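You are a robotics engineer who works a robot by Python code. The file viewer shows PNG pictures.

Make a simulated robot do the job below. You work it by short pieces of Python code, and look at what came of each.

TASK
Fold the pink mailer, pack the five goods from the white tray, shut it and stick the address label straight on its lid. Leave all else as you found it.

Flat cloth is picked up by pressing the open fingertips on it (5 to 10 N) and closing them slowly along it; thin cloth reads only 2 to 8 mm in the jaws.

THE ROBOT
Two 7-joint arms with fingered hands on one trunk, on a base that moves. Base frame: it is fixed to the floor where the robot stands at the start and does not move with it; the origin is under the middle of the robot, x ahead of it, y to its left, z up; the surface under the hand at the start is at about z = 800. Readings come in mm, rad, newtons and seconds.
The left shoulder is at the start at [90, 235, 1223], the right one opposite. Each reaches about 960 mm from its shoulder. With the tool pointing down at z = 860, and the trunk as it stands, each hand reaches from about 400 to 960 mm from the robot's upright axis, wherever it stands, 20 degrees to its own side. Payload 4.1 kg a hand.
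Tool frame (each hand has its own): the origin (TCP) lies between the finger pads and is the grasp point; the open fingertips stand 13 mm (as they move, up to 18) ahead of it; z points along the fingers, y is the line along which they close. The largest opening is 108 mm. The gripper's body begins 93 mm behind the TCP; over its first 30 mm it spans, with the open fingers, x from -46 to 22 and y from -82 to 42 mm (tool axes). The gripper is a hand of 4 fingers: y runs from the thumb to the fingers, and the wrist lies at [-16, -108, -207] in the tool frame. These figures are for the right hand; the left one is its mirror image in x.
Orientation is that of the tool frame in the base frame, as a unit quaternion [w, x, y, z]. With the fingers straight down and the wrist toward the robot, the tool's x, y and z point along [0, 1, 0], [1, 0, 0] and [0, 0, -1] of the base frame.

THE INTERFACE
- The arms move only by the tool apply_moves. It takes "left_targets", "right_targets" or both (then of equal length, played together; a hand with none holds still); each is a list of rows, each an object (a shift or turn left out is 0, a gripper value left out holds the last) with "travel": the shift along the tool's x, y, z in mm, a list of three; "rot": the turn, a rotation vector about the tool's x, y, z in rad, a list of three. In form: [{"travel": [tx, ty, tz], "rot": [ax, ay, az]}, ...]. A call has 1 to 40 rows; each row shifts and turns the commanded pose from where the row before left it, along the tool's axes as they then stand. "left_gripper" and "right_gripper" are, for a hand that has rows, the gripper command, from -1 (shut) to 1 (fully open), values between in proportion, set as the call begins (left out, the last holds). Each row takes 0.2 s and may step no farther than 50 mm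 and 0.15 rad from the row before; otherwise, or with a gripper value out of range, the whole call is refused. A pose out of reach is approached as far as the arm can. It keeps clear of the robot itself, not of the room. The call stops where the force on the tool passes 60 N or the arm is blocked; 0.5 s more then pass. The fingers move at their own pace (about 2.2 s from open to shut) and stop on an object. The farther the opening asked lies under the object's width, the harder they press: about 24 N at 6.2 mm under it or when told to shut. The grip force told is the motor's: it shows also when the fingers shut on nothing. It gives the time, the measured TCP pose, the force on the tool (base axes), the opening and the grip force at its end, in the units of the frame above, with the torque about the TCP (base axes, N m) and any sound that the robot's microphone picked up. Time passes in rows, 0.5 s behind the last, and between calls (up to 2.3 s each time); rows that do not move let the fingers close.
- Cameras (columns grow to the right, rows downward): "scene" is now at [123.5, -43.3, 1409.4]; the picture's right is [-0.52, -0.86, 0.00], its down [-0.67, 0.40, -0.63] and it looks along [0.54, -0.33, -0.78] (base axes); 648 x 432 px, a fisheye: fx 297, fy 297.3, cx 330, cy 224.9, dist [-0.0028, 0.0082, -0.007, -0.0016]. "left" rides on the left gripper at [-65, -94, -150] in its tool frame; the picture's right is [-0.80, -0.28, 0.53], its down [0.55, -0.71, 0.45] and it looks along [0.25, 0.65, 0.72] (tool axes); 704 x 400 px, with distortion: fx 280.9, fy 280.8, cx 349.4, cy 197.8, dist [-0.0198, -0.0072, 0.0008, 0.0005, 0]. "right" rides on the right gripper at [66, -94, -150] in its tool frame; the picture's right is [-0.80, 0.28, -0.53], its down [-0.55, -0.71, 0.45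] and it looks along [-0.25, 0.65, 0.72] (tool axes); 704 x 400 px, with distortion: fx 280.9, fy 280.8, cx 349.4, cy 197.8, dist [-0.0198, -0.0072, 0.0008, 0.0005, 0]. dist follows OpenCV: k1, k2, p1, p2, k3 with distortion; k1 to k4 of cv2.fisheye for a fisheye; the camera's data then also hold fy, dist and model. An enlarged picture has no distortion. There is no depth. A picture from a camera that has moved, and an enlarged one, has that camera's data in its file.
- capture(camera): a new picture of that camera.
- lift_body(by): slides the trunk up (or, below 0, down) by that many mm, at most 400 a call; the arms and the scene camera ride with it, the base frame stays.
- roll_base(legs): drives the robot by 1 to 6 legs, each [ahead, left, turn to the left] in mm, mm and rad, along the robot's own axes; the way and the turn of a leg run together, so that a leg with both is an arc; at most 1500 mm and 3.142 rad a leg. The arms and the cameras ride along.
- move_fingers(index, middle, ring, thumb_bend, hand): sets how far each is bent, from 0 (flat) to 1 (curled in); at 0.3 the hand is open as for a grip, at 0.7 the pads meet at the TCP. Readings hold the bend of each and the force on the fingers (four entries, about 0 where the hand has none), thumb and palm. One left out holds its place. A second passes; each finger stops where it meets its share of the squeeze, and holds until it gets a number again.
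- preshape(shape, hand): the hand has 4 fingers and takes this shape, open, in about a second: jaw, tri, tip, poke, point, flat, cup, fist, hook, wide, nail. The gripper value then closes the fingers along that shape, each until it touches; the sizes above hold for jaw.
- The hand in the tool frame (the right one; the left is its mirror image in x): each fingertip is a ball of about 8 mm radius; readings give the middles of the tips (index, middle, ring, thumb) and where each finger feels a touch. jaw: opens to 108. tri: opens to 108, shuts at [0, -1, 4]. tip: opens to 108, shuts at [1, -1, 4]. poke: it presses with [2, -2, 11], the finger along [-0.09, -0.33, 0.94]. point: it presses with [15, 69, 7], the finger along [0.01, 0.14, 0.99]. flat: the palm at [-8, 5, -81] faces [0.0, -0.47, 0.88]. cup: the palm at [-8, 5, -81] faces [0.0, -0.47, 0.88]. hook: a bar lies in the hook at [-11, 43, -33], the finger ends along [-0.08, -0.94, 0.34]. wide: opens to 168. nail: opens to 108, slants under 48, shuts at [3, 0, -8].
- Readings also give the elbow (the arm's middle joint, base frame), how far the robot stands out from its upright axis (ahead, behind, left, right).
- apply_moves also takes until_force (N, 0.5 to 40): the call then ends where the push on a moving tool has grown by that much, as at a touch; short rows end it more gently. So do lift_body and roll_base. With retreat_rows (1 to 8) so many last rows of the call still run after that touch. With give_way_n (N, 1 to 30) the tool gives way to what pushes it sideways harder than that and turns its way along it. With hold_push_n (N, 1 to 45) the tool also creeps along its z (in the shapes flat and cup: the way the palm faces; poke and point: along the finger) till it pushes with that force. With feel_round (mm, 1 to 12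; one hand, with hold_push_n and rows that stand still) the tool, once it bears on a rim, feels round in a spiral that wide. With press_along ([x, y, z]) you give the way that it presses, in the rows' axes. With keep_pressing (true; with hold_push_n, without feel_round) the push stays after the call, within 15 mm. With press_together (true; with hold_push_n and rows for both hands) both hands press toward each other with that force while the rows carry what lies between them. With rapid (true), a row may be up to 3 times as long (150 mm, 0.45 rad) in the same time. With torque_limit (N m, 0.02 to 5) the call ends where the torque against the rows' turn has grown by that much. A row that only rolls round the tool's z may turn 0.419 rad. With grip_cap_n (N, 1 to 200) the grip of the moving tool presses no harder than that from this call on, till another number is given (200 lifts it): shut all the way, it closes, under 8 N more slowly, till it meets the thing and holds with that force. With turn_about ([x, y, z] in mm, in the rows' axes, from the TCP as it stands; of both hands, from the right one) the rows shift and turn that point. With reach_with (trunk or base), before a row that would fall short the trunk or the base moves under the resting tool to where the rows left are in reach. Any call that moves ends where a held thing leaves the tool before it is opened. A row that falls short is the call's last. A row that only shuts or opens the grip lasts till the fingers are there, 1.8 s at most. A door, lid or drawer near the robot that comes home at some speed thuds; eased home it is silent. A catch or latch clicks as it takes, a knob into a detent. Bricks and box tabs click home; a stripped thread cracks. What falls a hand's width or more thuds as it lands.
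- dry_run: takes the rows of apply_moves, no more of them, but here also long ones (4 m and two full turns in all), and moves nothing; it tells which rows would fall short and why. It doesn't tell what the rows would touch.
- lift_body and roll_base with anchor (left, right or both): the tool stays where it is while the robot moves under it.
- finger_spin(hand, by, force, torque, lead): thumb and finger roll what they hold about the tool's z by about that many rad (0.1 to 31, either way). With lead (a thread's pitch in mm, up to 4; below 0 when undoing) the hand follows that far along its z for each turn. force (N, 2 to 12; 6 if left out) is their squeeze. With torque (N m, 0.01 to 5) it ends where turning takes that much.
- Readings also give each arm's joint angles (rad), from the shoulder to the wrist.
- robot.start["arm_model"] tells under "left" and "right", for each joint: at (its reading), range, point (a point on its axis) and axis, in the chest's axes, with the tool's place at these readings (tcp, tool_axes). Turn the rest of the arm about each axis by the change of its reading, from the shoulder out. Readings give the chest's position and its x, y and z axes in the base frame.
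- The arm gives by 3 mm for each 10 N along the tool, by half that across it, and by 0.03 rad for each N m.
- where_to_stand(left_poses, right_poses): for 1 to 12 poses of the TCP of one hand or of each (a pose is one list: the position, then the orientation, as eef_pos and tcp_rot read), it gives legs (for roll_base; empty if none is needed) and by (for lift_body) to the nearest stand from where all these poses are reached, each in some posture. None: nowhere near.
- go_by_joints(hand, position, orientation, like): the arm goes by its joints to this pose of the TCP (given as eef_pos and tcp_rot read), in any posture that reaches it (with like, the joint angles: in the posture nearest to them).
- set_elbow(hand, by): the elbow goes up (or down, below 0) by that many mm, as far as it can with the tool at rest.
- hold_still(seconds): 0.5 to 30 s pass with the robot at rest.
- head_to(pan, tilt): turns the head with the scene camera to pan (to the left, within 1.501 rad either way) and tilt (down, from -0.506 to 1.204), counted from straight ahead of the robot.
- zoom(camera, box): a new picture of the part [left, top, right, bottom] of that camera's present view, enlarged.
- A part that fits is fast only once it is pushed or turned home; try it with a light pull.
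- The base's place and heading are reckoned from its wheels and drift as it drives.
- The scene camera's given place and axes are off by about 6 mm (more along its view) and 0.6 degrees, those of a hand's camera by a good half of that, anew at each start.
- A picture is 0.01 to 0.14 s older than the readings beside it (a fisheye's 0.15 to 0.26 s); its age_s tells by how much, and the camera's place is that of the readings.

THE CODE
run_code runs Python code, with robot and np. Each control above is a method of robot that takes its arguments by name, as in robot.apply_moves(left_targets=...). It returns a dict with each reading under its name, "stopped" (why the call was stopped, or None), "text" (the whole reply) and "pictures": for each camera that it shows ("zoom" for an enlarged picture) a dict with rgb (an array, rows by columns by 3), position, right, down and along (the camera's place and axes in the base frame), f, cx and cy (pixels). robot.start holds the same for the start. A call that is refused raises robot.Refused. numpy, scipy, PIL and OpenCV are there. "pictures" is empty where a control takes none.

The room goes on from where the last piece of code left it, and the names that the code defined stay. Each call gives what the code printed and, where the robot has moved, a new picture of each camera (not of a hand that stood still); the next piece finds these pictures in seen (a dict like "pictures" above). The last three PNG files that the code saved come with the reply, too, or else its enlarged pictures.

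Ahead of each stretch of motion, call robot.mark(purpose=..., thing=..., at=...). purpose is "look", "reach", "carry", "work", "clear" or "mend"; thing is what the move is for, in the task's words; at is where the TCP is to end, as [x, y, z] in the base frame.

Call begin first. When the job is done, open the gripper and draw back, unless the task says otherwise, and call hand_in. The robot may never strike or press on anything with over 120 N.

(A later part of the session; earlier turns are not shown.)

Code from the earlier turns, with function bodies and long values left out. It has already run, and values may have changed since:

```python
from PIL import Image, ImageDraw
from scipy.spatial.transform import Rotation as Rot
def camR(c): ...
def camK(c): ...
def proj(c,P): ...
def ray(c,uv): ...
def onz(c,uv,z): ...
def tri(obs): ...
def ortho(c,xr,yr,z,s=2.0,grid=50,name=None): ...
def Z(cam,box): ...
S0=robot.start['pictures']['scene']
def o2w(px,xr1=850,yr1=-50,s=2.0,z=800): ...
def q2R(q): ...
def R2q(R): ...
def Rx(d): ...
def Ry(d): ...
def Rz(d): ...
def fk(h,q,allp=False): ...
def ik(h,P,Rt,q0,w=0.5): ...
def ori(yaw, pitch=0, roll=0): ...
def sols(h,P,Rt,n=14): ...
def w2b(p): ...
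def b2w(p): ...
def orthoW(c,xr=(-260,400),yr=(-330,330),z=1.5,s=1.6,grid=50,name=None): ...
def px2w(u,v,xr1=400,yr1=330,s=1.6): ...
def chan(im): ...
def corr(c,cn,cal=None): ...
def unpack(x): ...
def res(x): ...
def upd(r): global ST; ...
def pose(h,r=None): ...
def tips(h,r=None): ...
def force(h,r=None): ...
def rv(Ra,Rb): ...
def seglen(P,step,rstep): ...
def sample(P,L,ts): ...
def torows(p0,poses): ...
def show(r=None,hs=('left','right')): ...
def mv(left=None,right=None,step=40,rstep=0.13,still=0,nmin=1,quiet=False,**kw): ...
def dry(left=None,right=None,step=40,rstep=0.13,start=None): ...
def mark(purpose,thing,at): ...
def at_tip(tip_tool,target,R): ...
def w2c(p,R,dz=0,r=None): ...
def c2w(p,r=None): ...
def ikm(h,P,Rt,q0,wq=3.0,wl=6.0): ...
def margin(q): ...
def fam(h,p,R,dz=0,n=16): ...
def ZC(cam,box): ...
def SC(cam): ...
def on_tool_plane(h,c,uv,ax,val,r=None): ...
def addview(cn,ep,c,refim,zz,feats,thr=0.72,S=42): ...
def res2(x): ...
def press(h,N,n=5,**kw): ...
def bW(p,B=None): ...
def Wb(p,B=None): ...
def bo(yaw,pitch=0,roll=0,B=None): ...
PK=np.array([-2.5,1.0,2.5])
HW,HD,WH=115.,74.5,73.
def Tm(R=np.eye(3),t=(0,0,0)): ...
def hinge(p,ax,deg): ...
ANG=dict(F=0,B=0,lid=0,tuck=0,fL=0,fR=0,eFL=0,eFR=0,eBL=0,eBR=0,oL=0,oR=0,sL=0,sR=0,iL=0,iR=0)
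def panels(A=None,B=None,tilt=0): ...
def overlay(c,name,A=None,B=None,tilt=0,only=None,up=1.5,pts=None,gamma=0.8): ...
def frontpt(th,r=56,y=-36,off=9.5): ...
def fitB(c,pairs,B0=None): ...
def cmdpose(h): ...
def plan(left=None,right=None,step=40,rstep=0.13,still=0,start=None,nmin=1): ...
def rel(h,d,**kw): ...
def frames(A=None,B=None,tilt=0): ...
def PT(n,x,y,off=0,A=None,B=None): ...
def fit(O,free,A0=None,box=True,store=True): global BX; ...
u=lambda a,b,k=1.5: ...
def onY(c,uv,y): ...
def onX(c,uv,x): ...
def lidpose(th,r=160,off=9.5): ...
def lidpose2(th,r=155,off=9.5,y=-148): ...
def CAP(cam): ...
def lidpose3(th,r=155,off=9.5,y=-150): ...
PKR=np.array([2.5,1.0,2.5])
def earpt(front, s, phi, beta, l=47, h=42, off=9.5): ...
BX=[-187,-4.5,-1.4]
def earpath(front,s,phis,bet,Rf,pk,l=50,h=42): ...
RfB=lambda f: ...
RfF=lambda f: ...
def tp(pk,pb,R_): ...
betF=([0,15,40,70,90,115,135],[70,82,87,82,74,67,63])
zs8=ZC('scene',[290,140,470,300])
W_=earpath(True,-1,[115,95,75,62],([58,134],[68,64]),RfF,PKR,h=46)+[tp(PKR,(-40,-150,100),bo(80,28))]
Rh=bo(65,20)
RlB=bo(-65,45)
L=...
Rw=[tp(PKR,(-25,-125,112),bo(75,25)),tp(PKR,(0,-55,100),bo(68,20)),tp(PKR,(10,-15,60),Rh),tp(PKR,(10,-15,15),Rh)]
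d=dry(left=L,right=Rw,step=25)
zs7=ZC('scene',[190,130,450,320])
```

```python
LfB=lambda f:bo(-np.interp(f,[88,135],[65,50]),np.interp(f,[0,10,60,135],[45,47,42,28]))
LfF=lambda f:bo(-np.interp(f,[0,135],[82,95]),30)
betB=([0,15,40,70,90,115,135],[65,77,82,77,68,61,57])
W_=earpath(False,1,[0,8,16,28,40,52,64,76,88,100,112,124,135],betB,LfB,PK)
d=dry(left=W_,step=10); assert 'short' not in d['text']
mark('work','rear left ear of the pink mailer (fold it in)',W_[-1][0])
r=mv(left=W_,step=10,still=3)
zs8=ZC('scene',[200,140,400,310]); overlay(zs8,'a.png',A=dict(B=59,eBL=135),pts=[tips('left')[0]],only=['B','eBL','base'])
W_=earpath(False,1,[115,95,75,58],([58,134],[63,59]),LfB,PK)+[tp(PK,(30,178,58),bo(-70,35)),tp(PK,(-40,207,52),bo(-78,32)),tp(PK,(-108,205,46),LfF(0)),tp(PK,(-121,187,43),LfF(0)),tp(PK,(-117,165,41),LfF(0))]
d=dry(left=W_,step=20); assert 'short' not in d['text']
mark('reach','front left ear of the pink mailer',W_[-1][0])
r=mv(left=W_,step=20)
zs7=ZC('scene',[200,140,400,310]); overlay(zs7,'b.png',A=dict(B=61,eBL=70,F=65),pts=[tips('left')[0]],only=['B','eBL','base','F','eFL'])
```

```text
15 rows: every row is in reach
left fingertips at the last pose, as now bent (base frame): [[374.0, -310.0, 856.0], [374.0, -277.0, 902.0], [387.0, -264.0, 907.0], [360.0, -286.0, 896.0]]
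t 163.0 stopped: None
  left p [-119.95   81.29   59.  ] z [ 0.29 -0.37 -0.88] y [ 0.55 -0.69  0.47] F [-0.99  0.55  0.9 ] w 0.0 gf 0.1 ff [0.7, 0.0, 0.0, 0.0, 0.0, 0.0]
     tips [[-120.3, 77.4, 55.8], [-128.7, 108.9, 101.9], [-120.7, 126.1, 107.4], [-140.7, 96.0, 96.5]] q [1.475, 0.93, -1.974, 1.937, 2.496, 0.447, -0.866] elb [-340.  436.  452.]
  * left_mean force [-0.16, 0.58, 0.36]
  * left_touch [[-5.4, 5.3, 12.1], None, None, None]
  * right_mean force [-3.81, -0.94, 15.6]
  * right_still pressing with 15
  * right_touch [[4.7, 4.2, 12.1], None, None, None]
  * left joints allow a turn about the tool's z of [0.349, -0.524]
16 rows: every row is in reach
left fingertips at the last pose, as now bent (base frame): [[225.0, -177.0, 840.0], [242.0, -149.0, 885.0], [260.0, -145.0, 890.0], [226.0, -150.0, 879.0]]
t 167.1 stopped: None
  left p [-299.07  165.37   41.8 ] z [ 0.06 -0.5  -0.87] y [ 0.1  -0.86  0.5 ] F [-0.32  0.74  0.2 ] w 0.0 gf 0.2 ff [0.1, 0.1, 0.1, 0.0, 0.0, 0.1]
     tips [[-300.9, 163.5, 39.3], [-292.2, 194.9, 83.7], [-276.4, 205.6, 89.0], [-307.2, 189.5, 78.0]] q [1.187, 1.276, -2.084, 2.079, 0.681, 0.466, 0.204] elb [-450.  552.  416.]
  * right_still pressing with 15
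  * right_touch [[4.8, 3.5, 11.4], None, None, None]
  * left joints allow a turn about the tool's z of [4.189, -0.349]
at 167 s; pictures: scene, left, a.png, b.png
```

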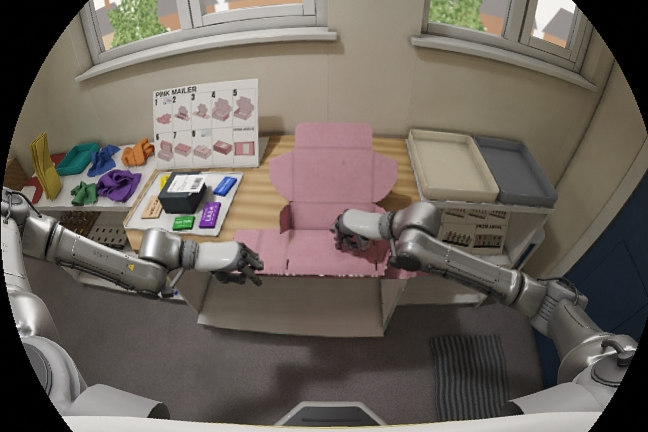

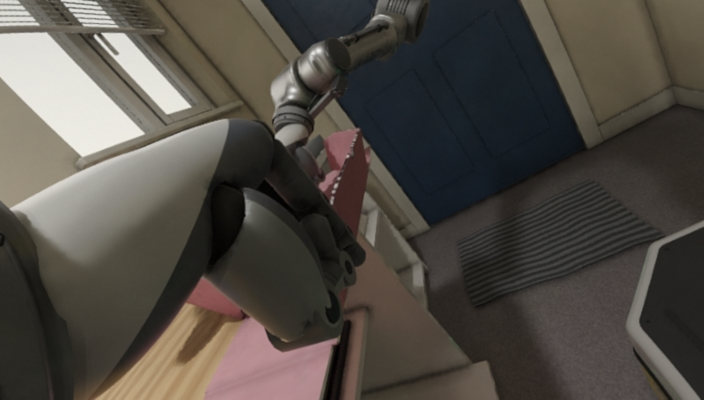

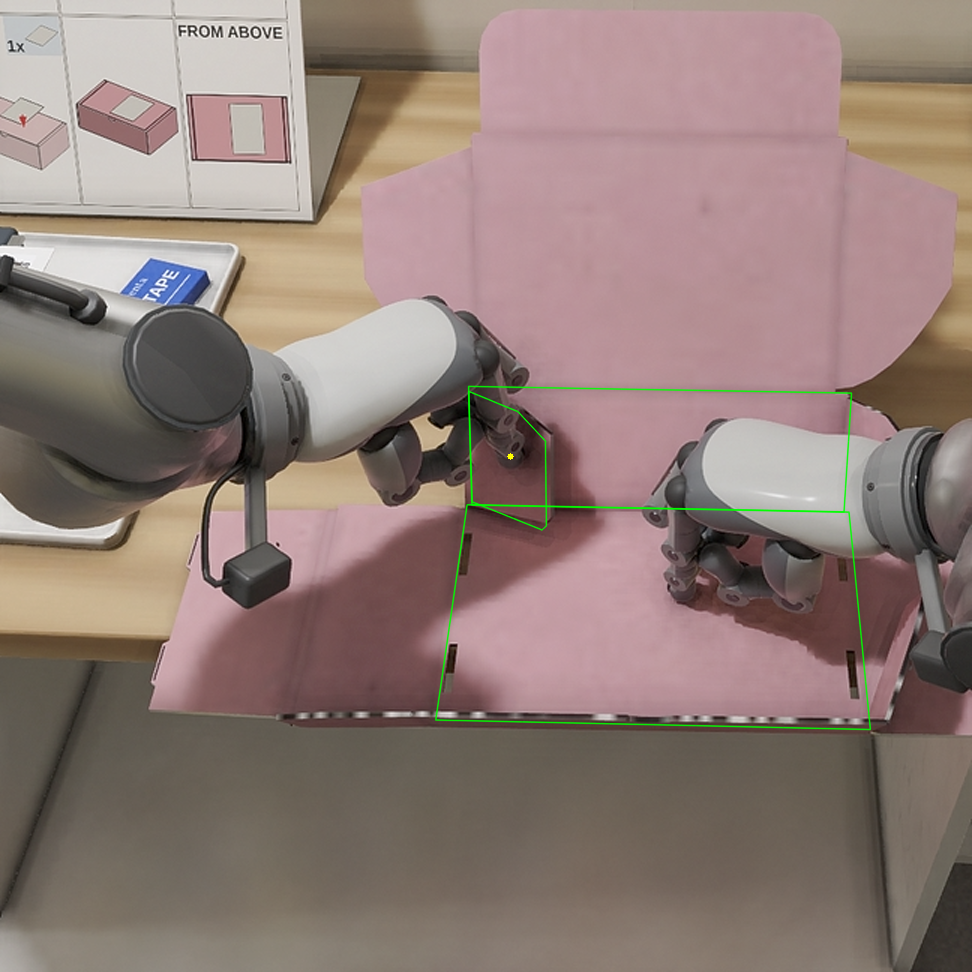

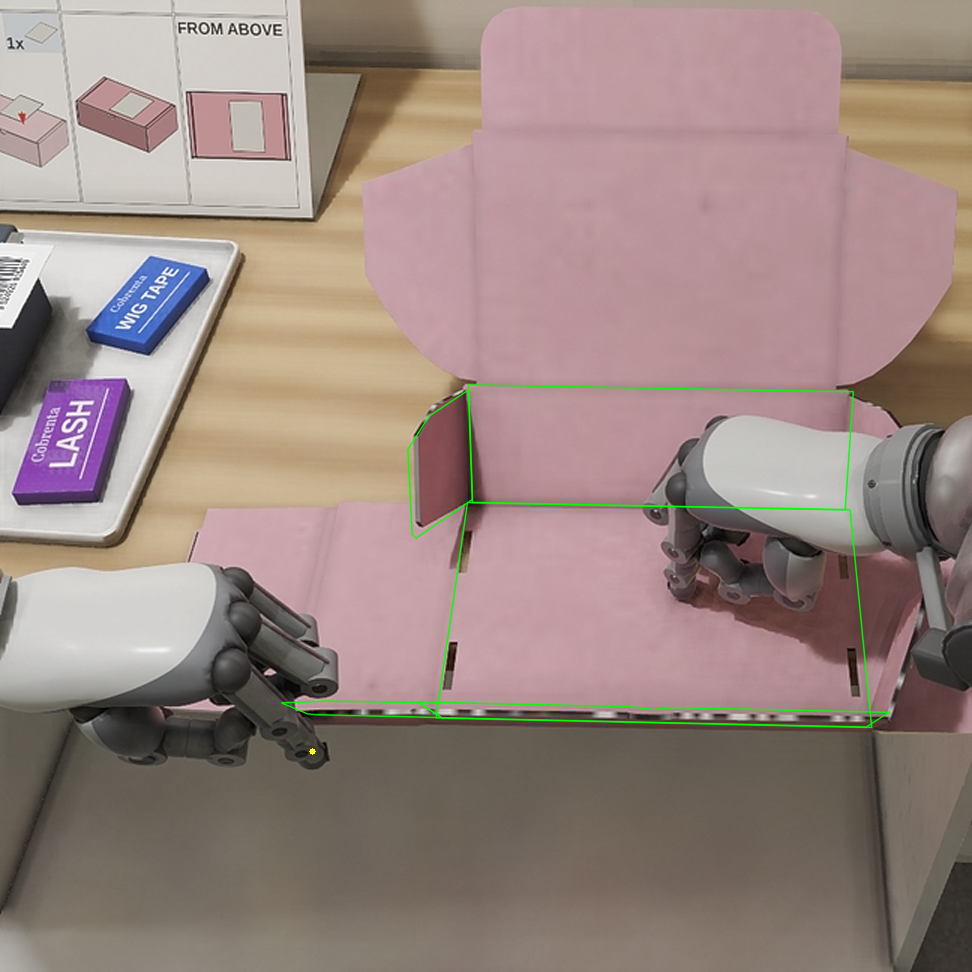

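```python
betF=([0,15,40,70,90,115,135],[66,79,84,79,71,64,60])
W_=earpath(True,1,[0,8,16,28,40,52,64,76,88,100,112,124,135],betF,LfF,PK,h=44)
d=dry(left=W_,step=10); assert 'short' not in d['text']
mark('work','front left ear of the pink mailer (fold it in)',W_[-1][0])
r=mv(left=W_,step=10,still=3)
zs8=ZC('scene',[200,140,400,310]); overlay(zs8,'a.png',A=dict(B=58,eBL=70,F=61,eFL=135),pts=[tips('left')[0]],only=['B','eBL','base','F','eFL'])
W_=earpath(True,1,[115,95,75,60],([58,134],[64,61]),LfF,PK,h=46)+[tp(PK,(-60,215,62),bo(-85,38)),tp(PK,(-60,300,62),bo(-85,45))]
mark('clear','front left ear of the pink mailer',W_[-1][0])
d=dry(left=W_,step=20); assert 'short' not in d['text']
r=mv(left=W_,step=22)
zs7=ZC('scene',[200,140,400,310]); zl7=ZC('left',[300,0,704,300]); cr=CAP('right')
Image.fromarray(zs7['rgb']).save('b.png'); Image.fromarray(zl7['rgb']).save('c.png')
```

```text
15 rows: every row is in reach
left fingertips at the last pose, as now bent (base frame): [[255.0, -270.0, 859.0], [278.0, -247.0, 904.0], [297.0, -247.0, 908.0], [262.0, -245.0, 898.0]]
t 172.0 stopped: None
  left p [-243.72   84.08   61.1 ] z [-0.06 -0.49 -0.87] y [-0.1  -0.86  0.5 ] F [1.  0.5 0. ] w 0.0 gf 0.1 ff [0.4, 0.0, 0.1, 0.1, 0.0, 0.0]
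     tips [[-245.7, 82.2, 59.2], [-229.9, 111.0, 103.0], [-211.9, 117.6, 108.3], [-245.8, 109.2, 97.4]] q [1.401, 0.979, -2.187, 1.82, 0.552, 0.637, 0.471] elb [-356.  463.  430.]
  * left_mean force [0.45, 0.28, 0.28]
  * left_touch [[-4.8, 2.4, 12.6], None, None, None]
  * right_mean force [-0.98, 3.5, 15.1]
  * right_still pressing with 15
  * right_touch [[7.3, -6.6, 9.9], None, None, None]
  * left joints allow a turn about the tool's z of [3.491, -0.524]
11 rows: every row is in reach
left fingertips at the last pose, as now bent (base frame): [[321.0, -67.0, 861.0], [341.0, -28.0, 896.0], [360.0, -24.0, 899.0], [325.0, -31.0, 892.0]]
t 174.6 stopped: None
  left p [-235.03  299.41   62.6 ] z [ 0.05 -0.71 -0.7 ] y [ 0.04 -0.7   0.71] F [ 0.32 -0.74  0.  ] w 0.0 gf 0.1 ff [0.1, 0.1, 0.1, 0.0, 0.0, 0.1]
     tips [[-238.2, 296.7, 60.6], [-227.0, 338.4, 95.6], [-210.6, 349.2, 98.4], [-242.3, 332.5, 91.1]] q [1.115, 1.248, -2.121, 1.482, 0.482, 1.25, 0.461] elb [-452.  553.  394.]
  * right_still pressing with 15
  * right_touch [[7.4, -5.9, 8.0], None, None, None]
  * left joints allow a turn about the tool's z of [6.283, -1.222]
at 175 s; pictures: scene, left, a.png, b.png, c.png
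```

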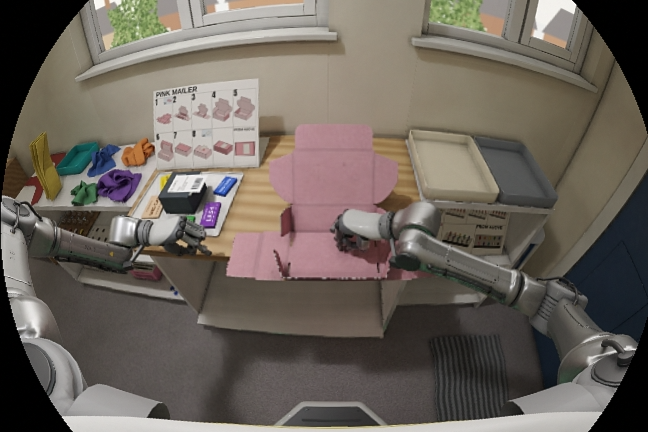

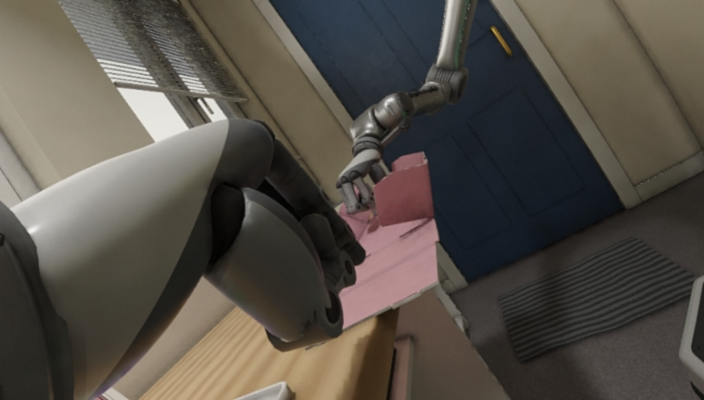

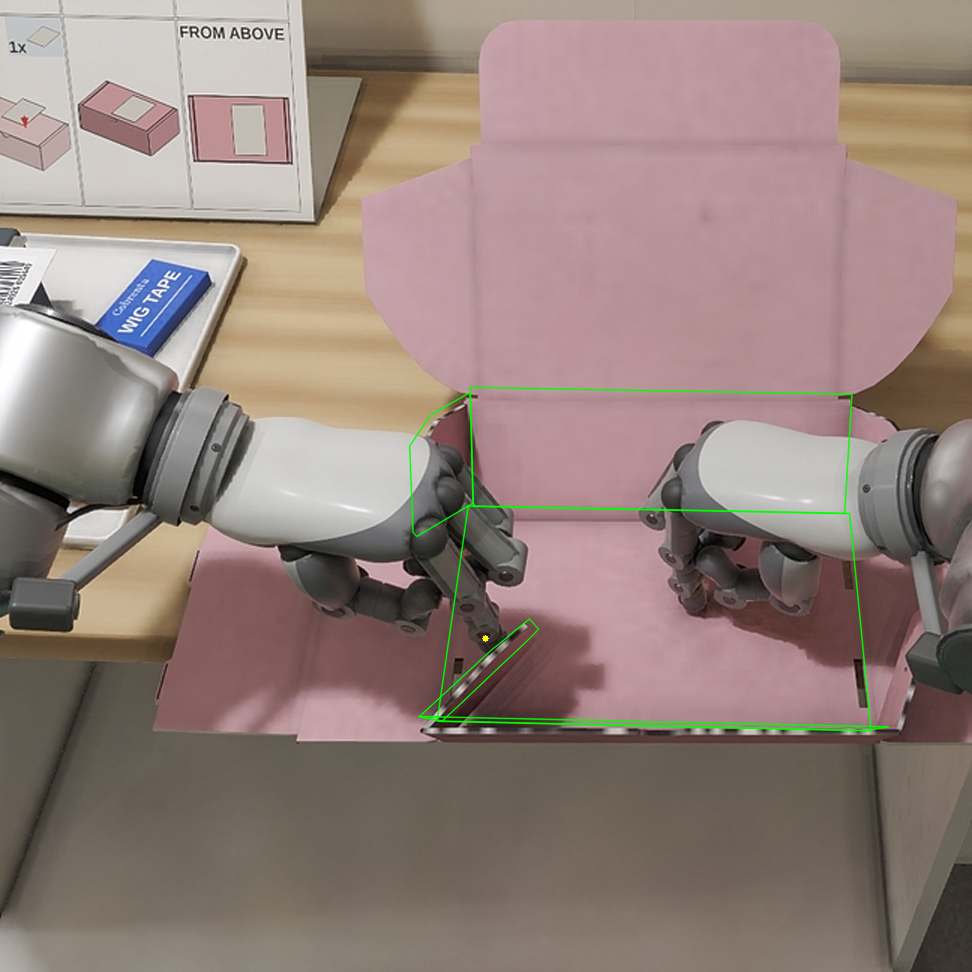

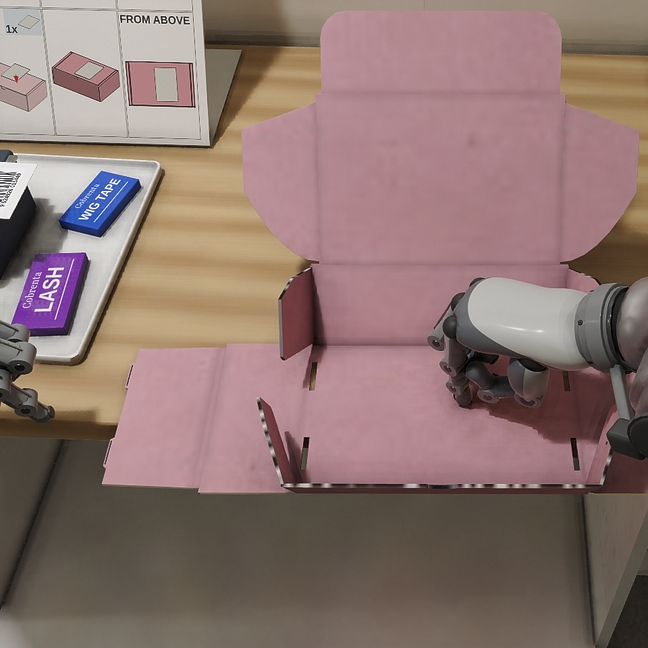

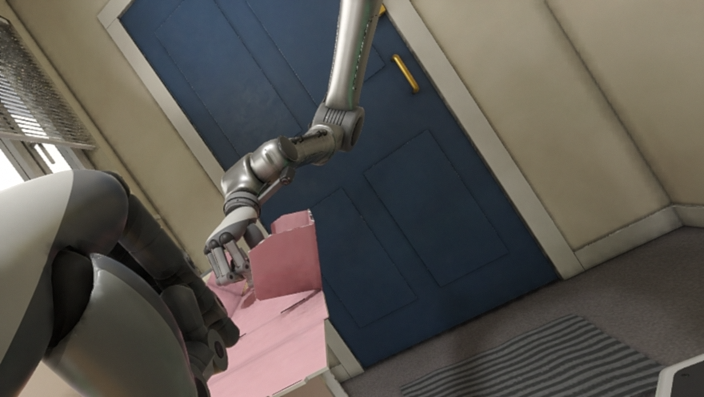

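```python
zl8=ZC('left',[340,130,460,260])
O=[(zs7,'iL',(-69,266),(102,484)),(zs7,'iL',(69,266),(138,349)),(zs7,'oL',(-75,188.5),(198,493)),(zs7,'base',(39,109.3),(313,376)),(zs7,'base',(-39,109.3),(305,454)),(zs7,'base',(-39,-109.3),(576,454)),
 (zs7,'B',(148,108),(314,263)),(zs7,'B',(148,-108),(566,264)),(zs7,'lid',(291.5,104),(315,95)),(zs7,'lid',(291.5,-104),(565,96)),(zs7,'F',(-147,112),(281,486)),(zs7,'F',(-147,-112),(603,488)),
 (zs7,'eFL',(-130,182),(259,399)),(zs7,'eBL',(130,182),(280,299)),(zs7,'eBL',(79,181),(283,359)),(zl7,'eFL',(-130,182),(250,251)),(zl7,'eFL',(-79,181),(257,299)),(zl7,'F',(-147,112),(315,224))]
fit(O,['B','lid','F','eFL','eBL'],dict(B=60,lid=0,F=62,eFL=70,eBL=70))
ANG.update(eFR=68,eBR=68)
overlay(zl8,'a.png'); overlay(cr,'b.png'); print(Wb(tips('right')), force('right'))
```

```text
{'B': 53.5, 'lid': 3.3, 'F': 62.8, 'eFL': 70.0, 'eBL': 75.5} box [-196.3   -5.8   -0.2] res [0.8 2.1 1.6 0.4 0.9 1.6 2.  3.2 0.3 0.2 0.9 2.8 1.3 0.1 0.6 1.2 1.7 2.9]
[[ 12.23 -19.97  11.88]
 [ 19.01 -38.36  58.69]
 [ 31.39 -52.55  66.19]
 [  6.54 -28.26  54.28]] [-2.7   2.87 15.7 ]
at 175 s; pictures: a.png, b.png
```

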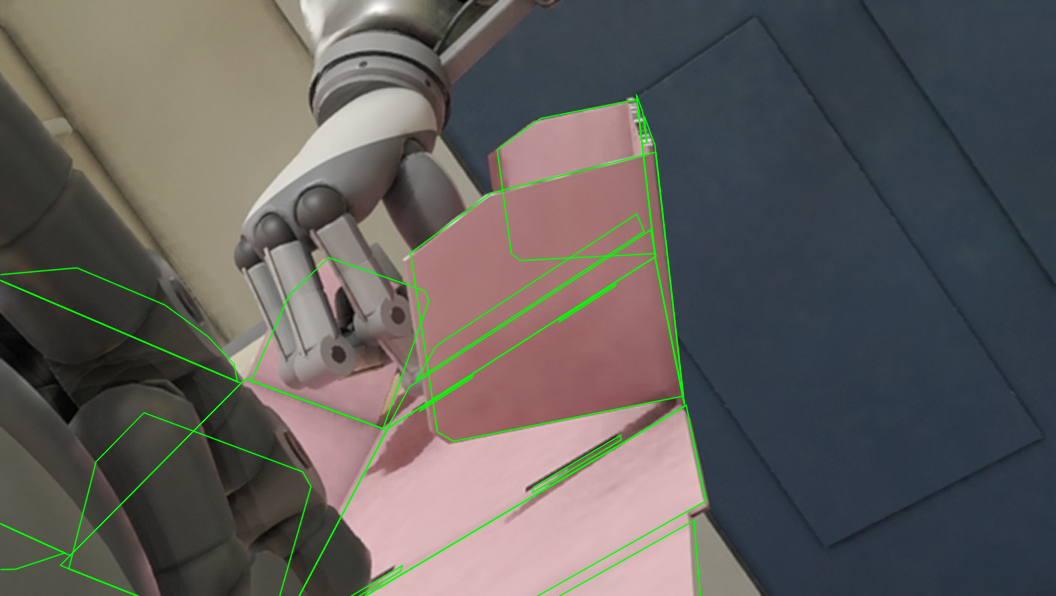

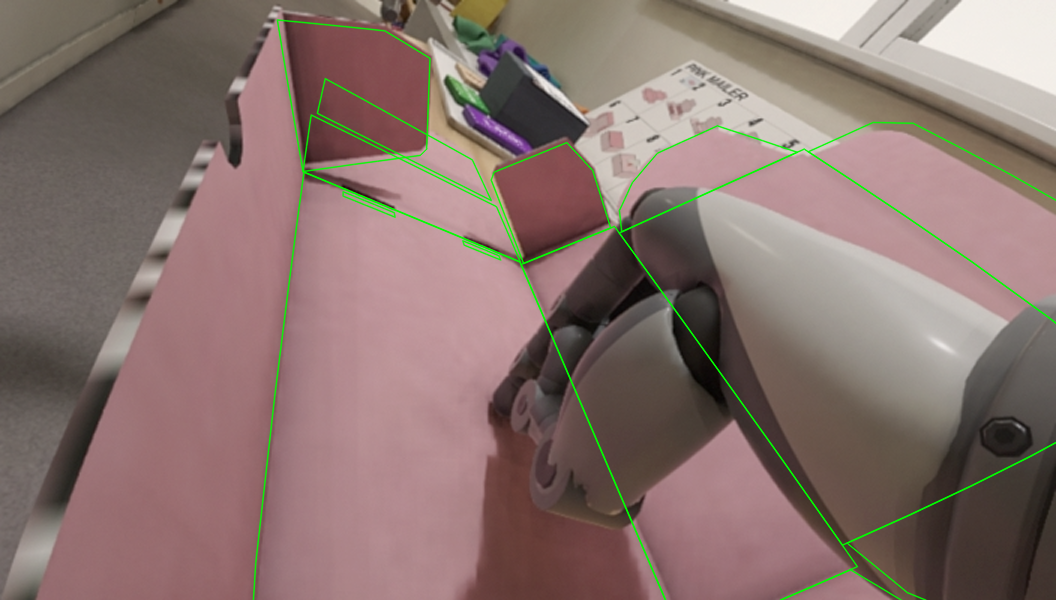

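```python
def JT(h,w):   # thumb and middle-finger tip centres of the jaw shape at opening w
    s=1 if h=='right' else -1
    return np.array([s*np.interp(w,[0,108],[1,-7]),-w/2-7.5,2.5]), np.array([s*-9.7,w/2+7.8,4.0])
def sidept(s,th,r=132,x=-40,off=9.5):
    t=np.radians(th); return np.array([x,s*(HW+r*np.cos(t)+off*np.sin(t)),1+r*np.sin(t)-off*np.cos(t)])
r=upd(robot.preshape(shape='jaw',hand='left'))
TL,ML=JT('left',60); Ra=bo(-88,50)
W0=[tp(TL,(-42,300,0),Ra),tp(TL,(-42,285,-19),Ra),tp(TL,(-42,250,-19),Ra)]
W1=[tp(TL,sidept(1,t,x=-42),bo(-88,np.interp(t,[0,60,100],[50,45,40]))) for t in (0,8,16,24,32,42,52,62,72,82,92,101)]
d=dry(left=W0+W1,step=16); assert 'short' not in d['text']
mark('reach','left side panel of the pink mailer',W0[-1][0])
r=mv(left=W0[:2],step=10,left_gripper=60/54-1)
print(r['left_fingertips'],Wb(tips('left')))
overlay(ZC('left',[230,100,560,400]),'a.png',pts=[tips('left')[3]])
```

```text
22 rows: every row is in reach
left fingertips at the last pose, as now bent (base frame): [[234.0, -332.0, 993.0], [252.0, -335.0, 992.0], [271.0, -335.0, 992.0], [271.0, -247.0, 918.0]]
t 177.6 stopped: None
  left p [-242.8   257.55   11.1 ] z [ 0.02 -0.76 -0.64] y [ 0.03 -0.64  0.76] F [ 0.12 -0.07 -0.2 ] w 60.4 gf 0.0 ff [0.0, 0.0, 0.0, 0.1, 0.1, 0.0]
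     tips [[-249.8, 229.6, 38.8], [-231.8, 230.4, 37.7], [-213.6, 233.1, 40.3], [-240.3, 279.9, -19.9]] q [0.995, 1.103, -2.072, 1.393, 0.527, 1.288, 0.386] elb [-435.  528.  338.]
  * right_still pressing with 15
  * right_touch [[7.9, -6.3, 8.6], None, None, None]
  * left joints allow a turn about the tool's z of [6.283, -2.269]
[[-8.1, 39.0, 3.3], [9.9, 38.1, 3.9], [28.2, 38.8, 0.6], [3.4, -38.0, 3.0]] [[-54.15 235.3   38.82]
 [-36.17 236.12  37.67]
 [-17.96 238.9   40.25]
 [-44.85 285.57 -19.9 ]]
at 178 s; pictures: scene, left, a.png
```

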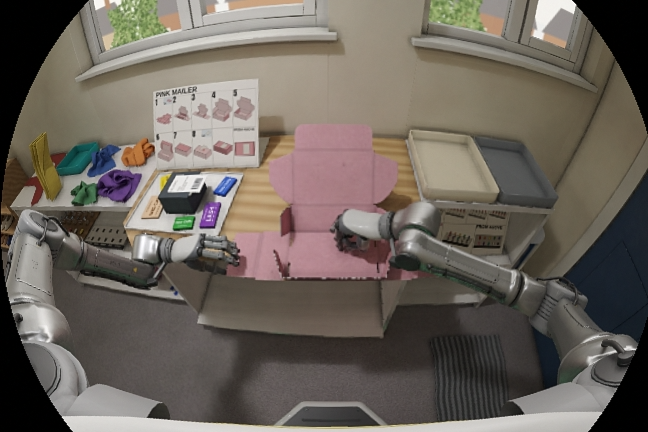

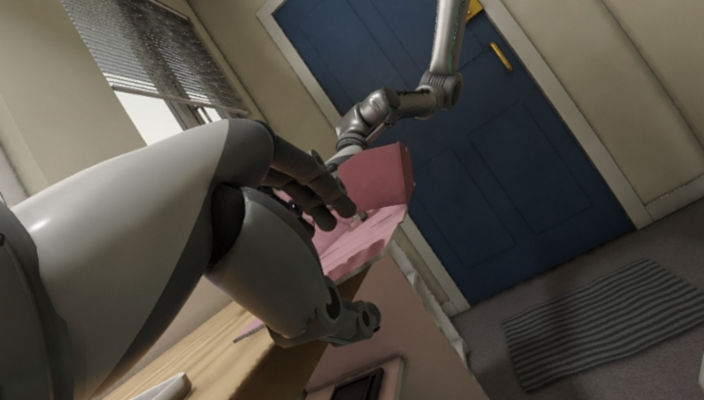

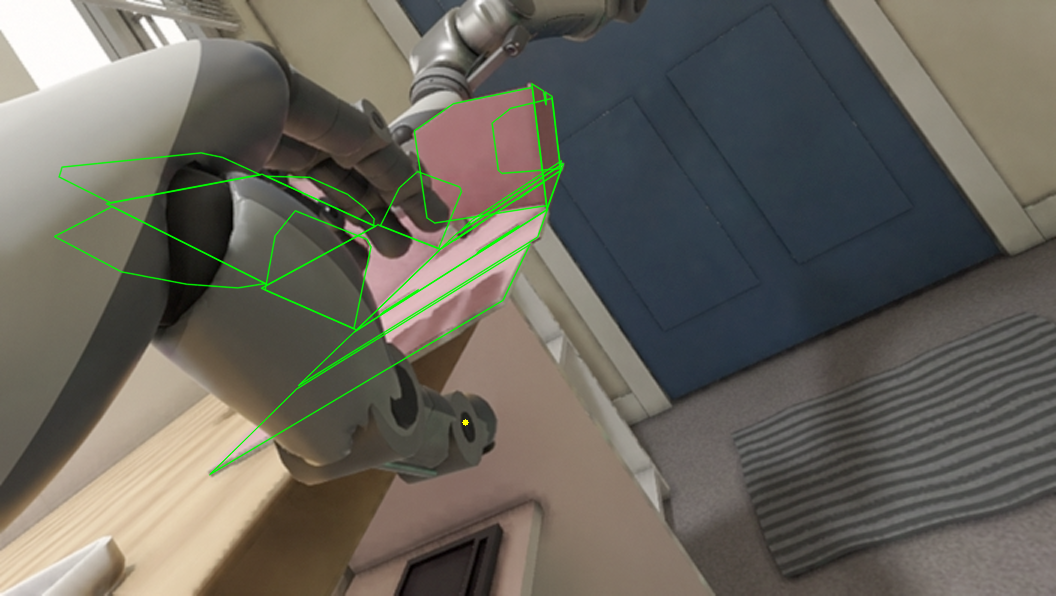

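```python
cl=SC('left'); print('thumb IP,MCP',on_tool_plane('left',cl,[(368,318),(332,301)],0,-4),'index PIP,DIP',on_tool_plane('left',cl,[(317,158),(334,185)],0,-16))
mark('work','left side wall of the pink mailer (fold it up)',W1[-1][0])
r=mv(left=W0[2:]+W1,step=13,still=3)
zs7=ZC('scene',[200,130,400,310]); overlay(zs7,'a.png',A=dict(oL=92,sL=11,iL=11,eFL=92,eBL=92),pts=[tips('left')[3]],only=['B','eBL','base','F','eFL','oL','iL'])
```

```text
thumb IP,MCP [[ -4.   -44.11  -9.61]
 [ -4.   -40.47 -39.73]] index PIP,DIP [[-16.    58.32 -31.17]
 [-16.    39.45 -19.34]]
t 182.7 stopped: None
  left p [-240.91   66.68  160.2 ] z [ 0.02 -0.65 -0.76] y [ 0.02 -0.76  0.65] F [-0.54  1.51 -0.2 ] w 60.1 gf 0.0 ff [0.1, 0.1, 0.0, 0.1, 1.0, 0.0]
     tips [[-248.3, 34.6, 182.9], [-230.4, 35.4, 181.9], [-212.1, 37.4, 185.0], [-238.0, 93.8, 133.4]] q [1.321, 1.161, -1.923, 2.033, 0.632, 0.538, 0.485] elb [-402.  513.  433.]
  * left_mean force [0.47, 1.17, -0.41]
  * left_touch [None, None, None, [3.3, -33.6, 8.7]]
  * right_mean force [-2.66, 2.1, 14.37]
  * right_still pressing with 15
  * right_touch [[7.9, -6.5, 8.7], None, None, None]
  * left joints allow a turn about the tool's z of [6.283, -0.349]
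at 183 s; pictures: scene, left, a.png
```

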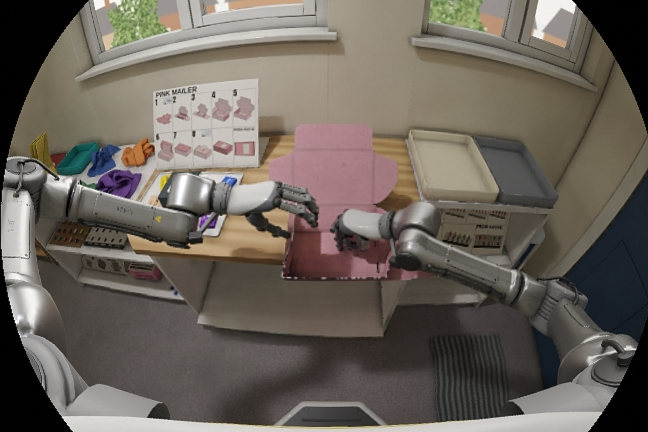

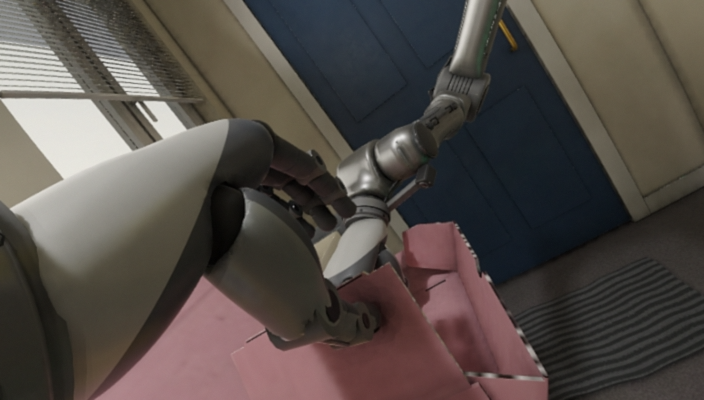

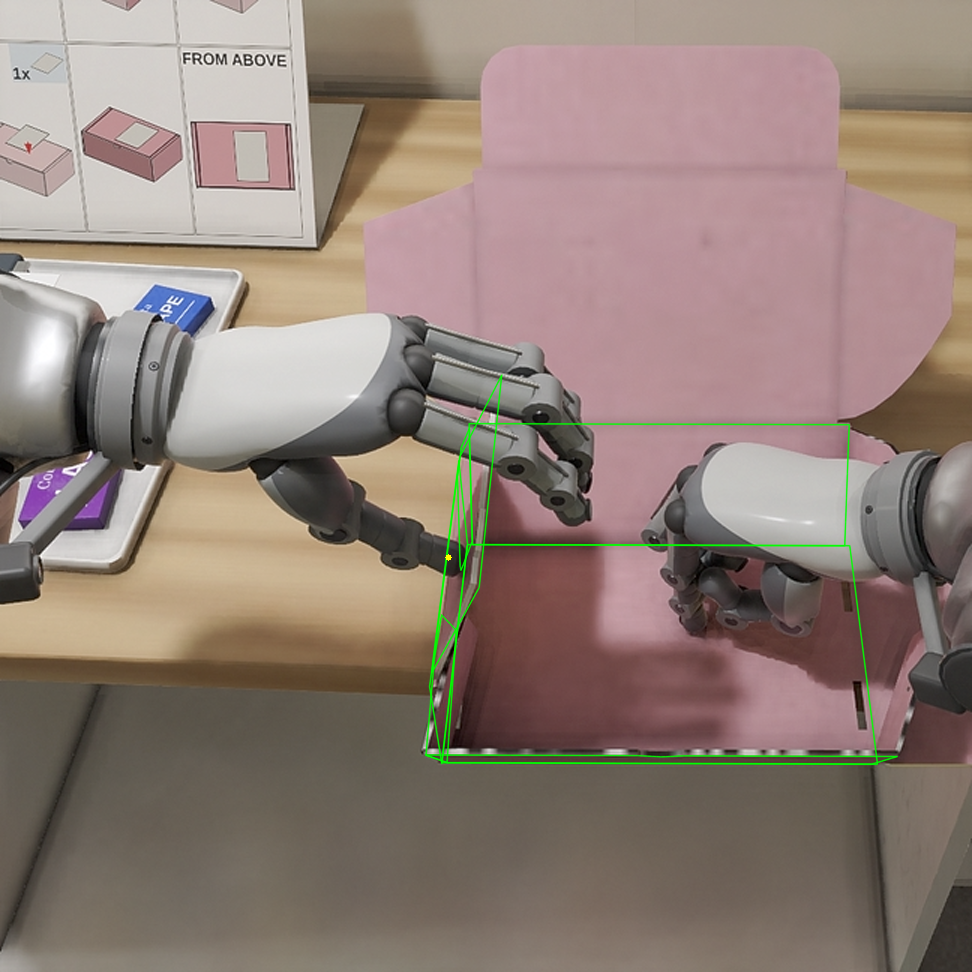

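```python
W_=[tp(TL,sidept(1,t,x=-42),bo(-88,42)) for t in (88,74,60,48)]
Rb=bo(-88,40)
W_+=[tp(ML,(-20,215,158),Rb),tp(ML,(5,245,130),Rb),tp(ML,(12,240,95),Rb)]
mark('reach','left side wall of the pink mailer (fingers on its outside)',W_[-1][0])
r=mv(left=W_,step=24)
def rodR(roll,tilt=0): return Rz(BX[2])@Rx(-tilt)@Ry(-roll)@np.array([[0,1,0],[0,0,1],[1,0,0.]])
print(rodR(10))
p,R=pose('right')
Rw=[(p+[0,0,45],None),(bW((8,-70,112)),bo(62,30)),(bW((0,-150,135)),Rz(BX[2])@Rot.from_rotvec(0.5*Rot.from_matrix(rodR(7)@Rz(BX[2]).T@Rz(BX[2])@bo(62,30).T).as_rotvec()).as_matrix()@bo(62,30)),(bW((0,-165,135)),rodR(7))]
d=dry(right=Rw+[(bW((0,-105,100)),rodR(7)),(bW((0,-115,98)),rodR(18))],step=30)
```

```text
t 185.7 stopped: None
  left p [-194.08  265.07   73.8 ] z [ 0.02 -0.64 -0.77] y [ 0.03 -0.77  0.64] F [-0.37 -0.52 -1.  ] w 61.4 gf 0.0 ff [0.1, 0.0, 0.0, 0.0, 0.1, 0.0]
     tips [[-201.1, 232.7, 96.2], [-183.1, 233.7, 95.2], [-164.9, 235.9, 98.2], [-191.6, 292.4, 47.2]] q [1.222, 1.182, -2.138, 1.464, 0.468, 1.141, 0.553] elb [-419.  530.  406.]
  * right_still pressing with 15
  * right_touch [[7.4, -5.8, 8.9], None, None, None]
  * left joints allow a turn about the tool's z of [6.283, -1.047]
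[[-0.17  0.98  0.  ]
 [ 0.   -0.    1.  ]
 [ 0.98  0.17  0.  ]]
21 rows: every row is in reach
right fingertips at the last pose, as now bent (base frame): [[237.0, -479.0, 899.0], [230.0, -530.0, 887.0], [228.0, -540.0, 869.0], [228.0, -523.0, 902.0]]
at 186 s; pictures: scene, left
```

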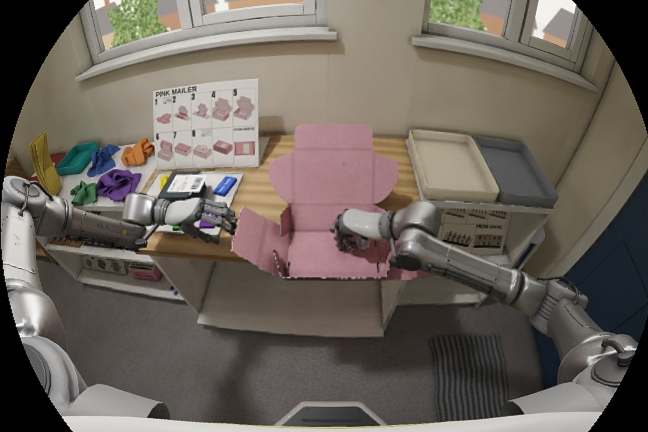

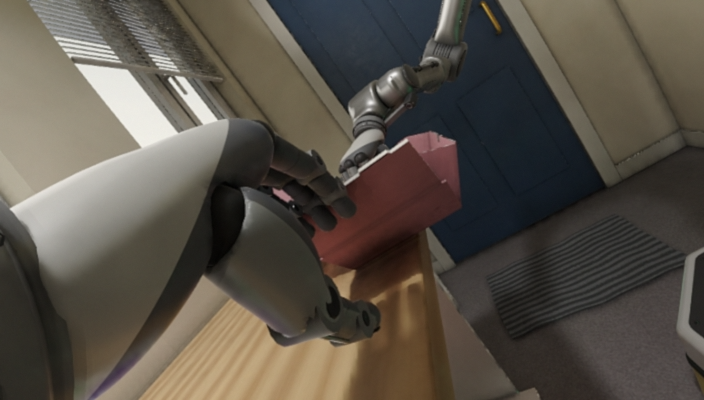

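```python
mark('reach','right ears of the pink mailer (to hold the walls upright)',bW((5,-105,115)))
r=mv(right=Rw,step=30)
r=upd(robot.preshape(shape='wide',hand='right')); print(r['right_fingertips'],r['right_gripper_width'])
r=mv(right=[(bW((5,-112,128)),rodR(7))],step=12,right_gripper=0.70)
print(r['right_fingertips'],r['right_gripper_width'],Wb(tips('right')))
zs7=ZC('scene',[290,150,470,300]); cr=CAP('right'); Image.fromarray(zs7['rgb']).save('a.png'); overlay(cr,'b.png',A=dict(oL=50))
```

```text
t 189.6 stopped: None
  right p [-198.16 -172.4   135.9 ] z [ 0.  1. -0.] y [ 0.99 -0.    0.12] F [-0.03 -0.63 -0.4 ] w 0.2 gf 0.1 ff [0.0, 0.0, 0.0, 0.1, 0.1, 0.1]
     tips [[-198.2, -169.3, 138.8], [-201.2, -222.3, 126.0], [-203.3, -232.1, 108.3], [-201.3, -216.8, 141.7]] q [0.131, 0.883, -0.347, 1.925, 2.431, -0.393, -0.058] elb [-610. -527.  166.]
  * right joints allow a turn about the tool's z of [3.316, -2.967]
[[6.2, 87.1, -14.4], [-9.9, 85.0, -15.2], [-27.8, 83.2, -17.2], [-10.7, -81.6, -7.0]] 153.2
t 192.3 stopped: None
  right p [-191.22 -118.6   128.5 ] z [0. 1. 0.] y [ 0.99 -0.    0.12] F [-0.18 -0.47  0.  ] w 141.2 gf 0.0 ff [0.0, 0.0, 0.1, 0.0, 0.1, 0.0]
     tips [[-115.3, -126.2, 146.9], [-112.9, -126.4, 127.7], [-108.8, -130.4, 112.1], [-264.0, -122.5, 110.8]] q [0.206, 0.826, -0.476, 1.944, 2.361, -0.271, -0.035] elb [-584. -510.  156.]
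  * right joints allow a turn about the tool's z of [3.316, -3.142]
[[8.9, 77.6, -7.3], [-10.5, 77.6, -7.5], [-26.4, 79.8, -11.6], [-8.5, -74.4, -4.2]] 141.2 [[  81.25 -120.14  146.91]
 [  83.65 -120.29  127.66]
 [  87.8  -124.36  112.15]
 [ -67.42 -116.87  110.85]]
at 192 s; pictures: scene, right, a.png, b.png
```

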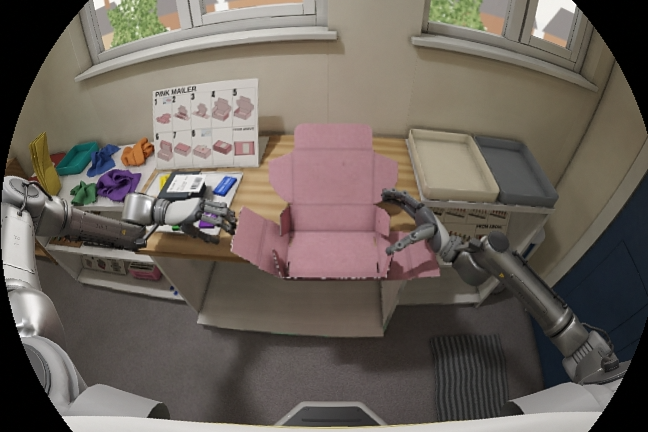

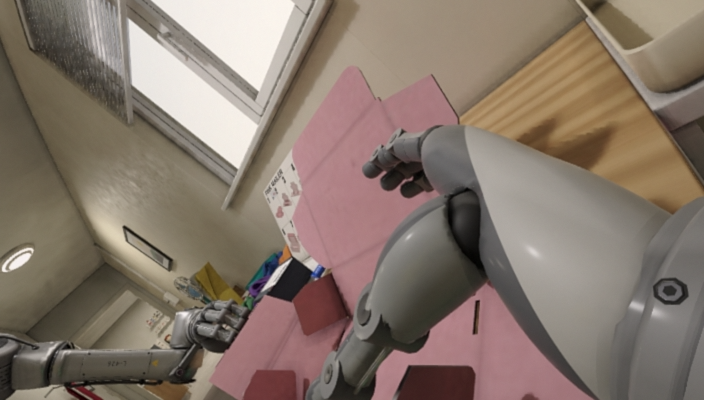

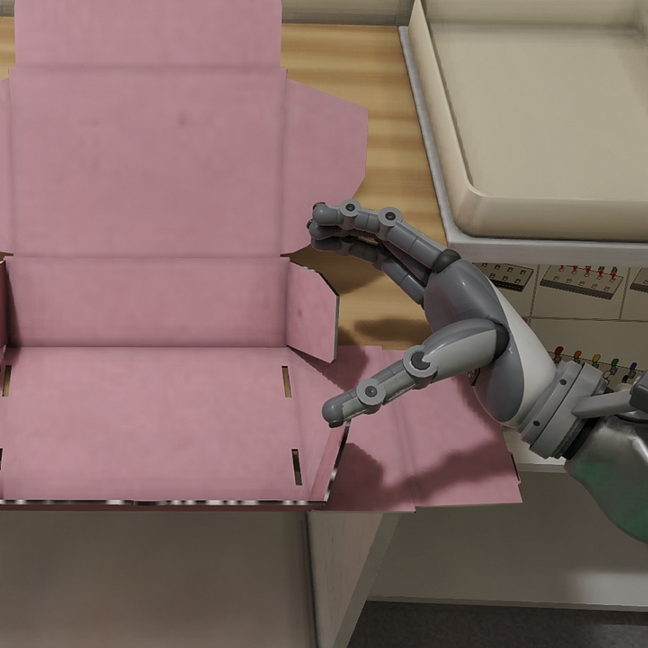

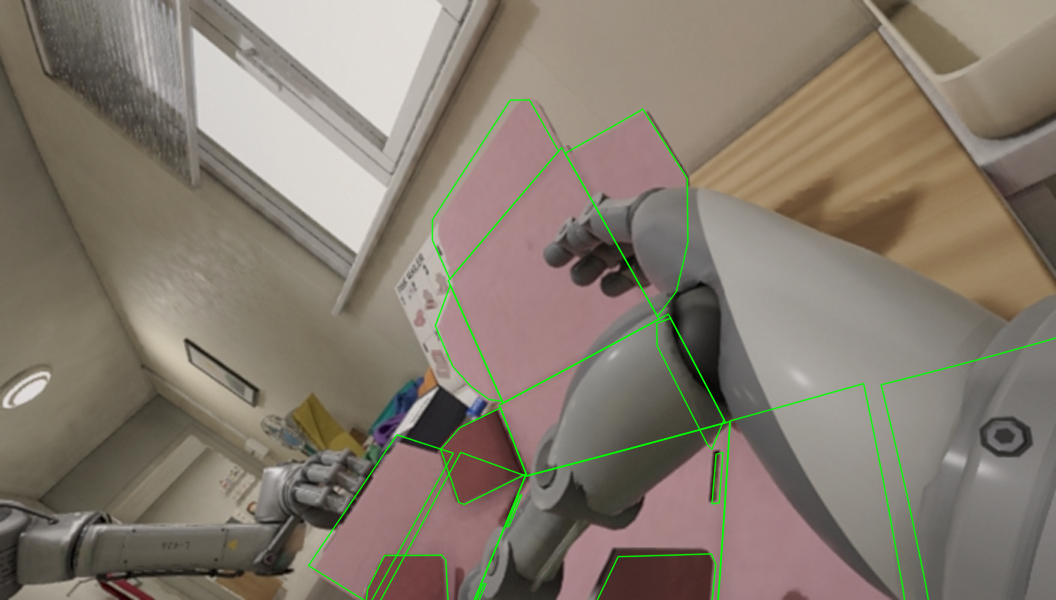

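```python
def rodpose(ring,thumb,X,Zc,Y=-107):
    ring=np.array(ring,float); thumb=np.array(thumb,float)
    roll=np.degrees(np.arctan2(thumb[0]-ring[0],ring[1]-thumb[1])); R_=rodR(roll)
    return bW((X,Y,Zc))-R_@((ring+thumb)/2),R_
mark('work','right ears of the pink mailer (press them down, walls upright)',rodpose((-27,39,-.5),(-3.5,-38.5,2.5),0,79.5)[0])
r=mv(right=[rodpose((-27,79,-11.5),(-8.5,-74.5,-4),5,100),rodpose((-27,79,-11.5),(-8.5,-74.5,-4),5,86)],step=8)
r=mv(right=[rodpose((-28,59,-2),(-7,-58,2),2,83)],nmin=5,right_gripper=100/84-1)
print(r['right_fingertips'],Wb(tips('right')))
zs7=ZC('scene',[260,140,440,300]); overlay(zs7,'a.png',A=dict(oL=50,B=77,F=77),only=['B','eB','F','eF','base'])
```

```text
t 193.8 stopped: None
  right p [-194.83 -104.55  103.9 ] z [ 0.  1. -0.] y [ 0.99 -0.    0.12] F [ 0.83 -1.43  4.9 ] w 141.7 gf 0.2 ff [0.1, 0.0, 3.7, 0.0, 1.5, 0.0]
     tips [[-117.5, -112.3, 122.8], [-115.4, -112.3, 103.3], [-111.6, -117.4, 88.3], [-272.3, -109.7, 84.6]] q [0.187, 0.766, -0.485, 1.909, 2.327, -0.29, -0.068] elb [-589. -493.  138.]
  * right_touch [None, None, [-31.7, 77.5, -31.2], [-15.5, -67.8, -27.4]]
  * right joints allow a turn about the tool's z of [3.316, -3.142]
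t 195.3 stopped: None
  right p [-198.14 -114.76  101.9 ] z [ 0.01  1.   -0.01] y [ 0.98 -0.01  0.18] F [-1.26 -0.67  5.8 ] w 101.6 gf 15.8 ff [0.1, 0.0, 5.1, 0.0, 0.6, 0.0]
     tips [[-143.7, -110.2, 121.1], [-139.0, -111.4, 101.8], [-134.6, -115.6, 88.9], [-254.8, -111.5, 84.8]] q [0.14, 0.721, -0.408, 1.883, 2.335, -0.37, -0.157] elb [-606. -484.  124.]
  * right_touch [None, None, [-31.9, 60.9, -19.1], [-13.0, -54.2, -19.8]]
  * right joints allow a turn about the tool's z of [3.491, -2.967]
[[9.0, 57.0, 5.0], [-10.8, 58.1, 3.9], [-24.4, 60.1, -0.2], [-6.5, -58.9, 2.8]] [[  52.86 -104.2   121.1 ]
 [  57.54 -105.44  101.84]
 [  61.95 -109.65   88.85]
 [ -58.3  -105.84   84.77]]
at 195 s; pictures: scene, right, a.png
```

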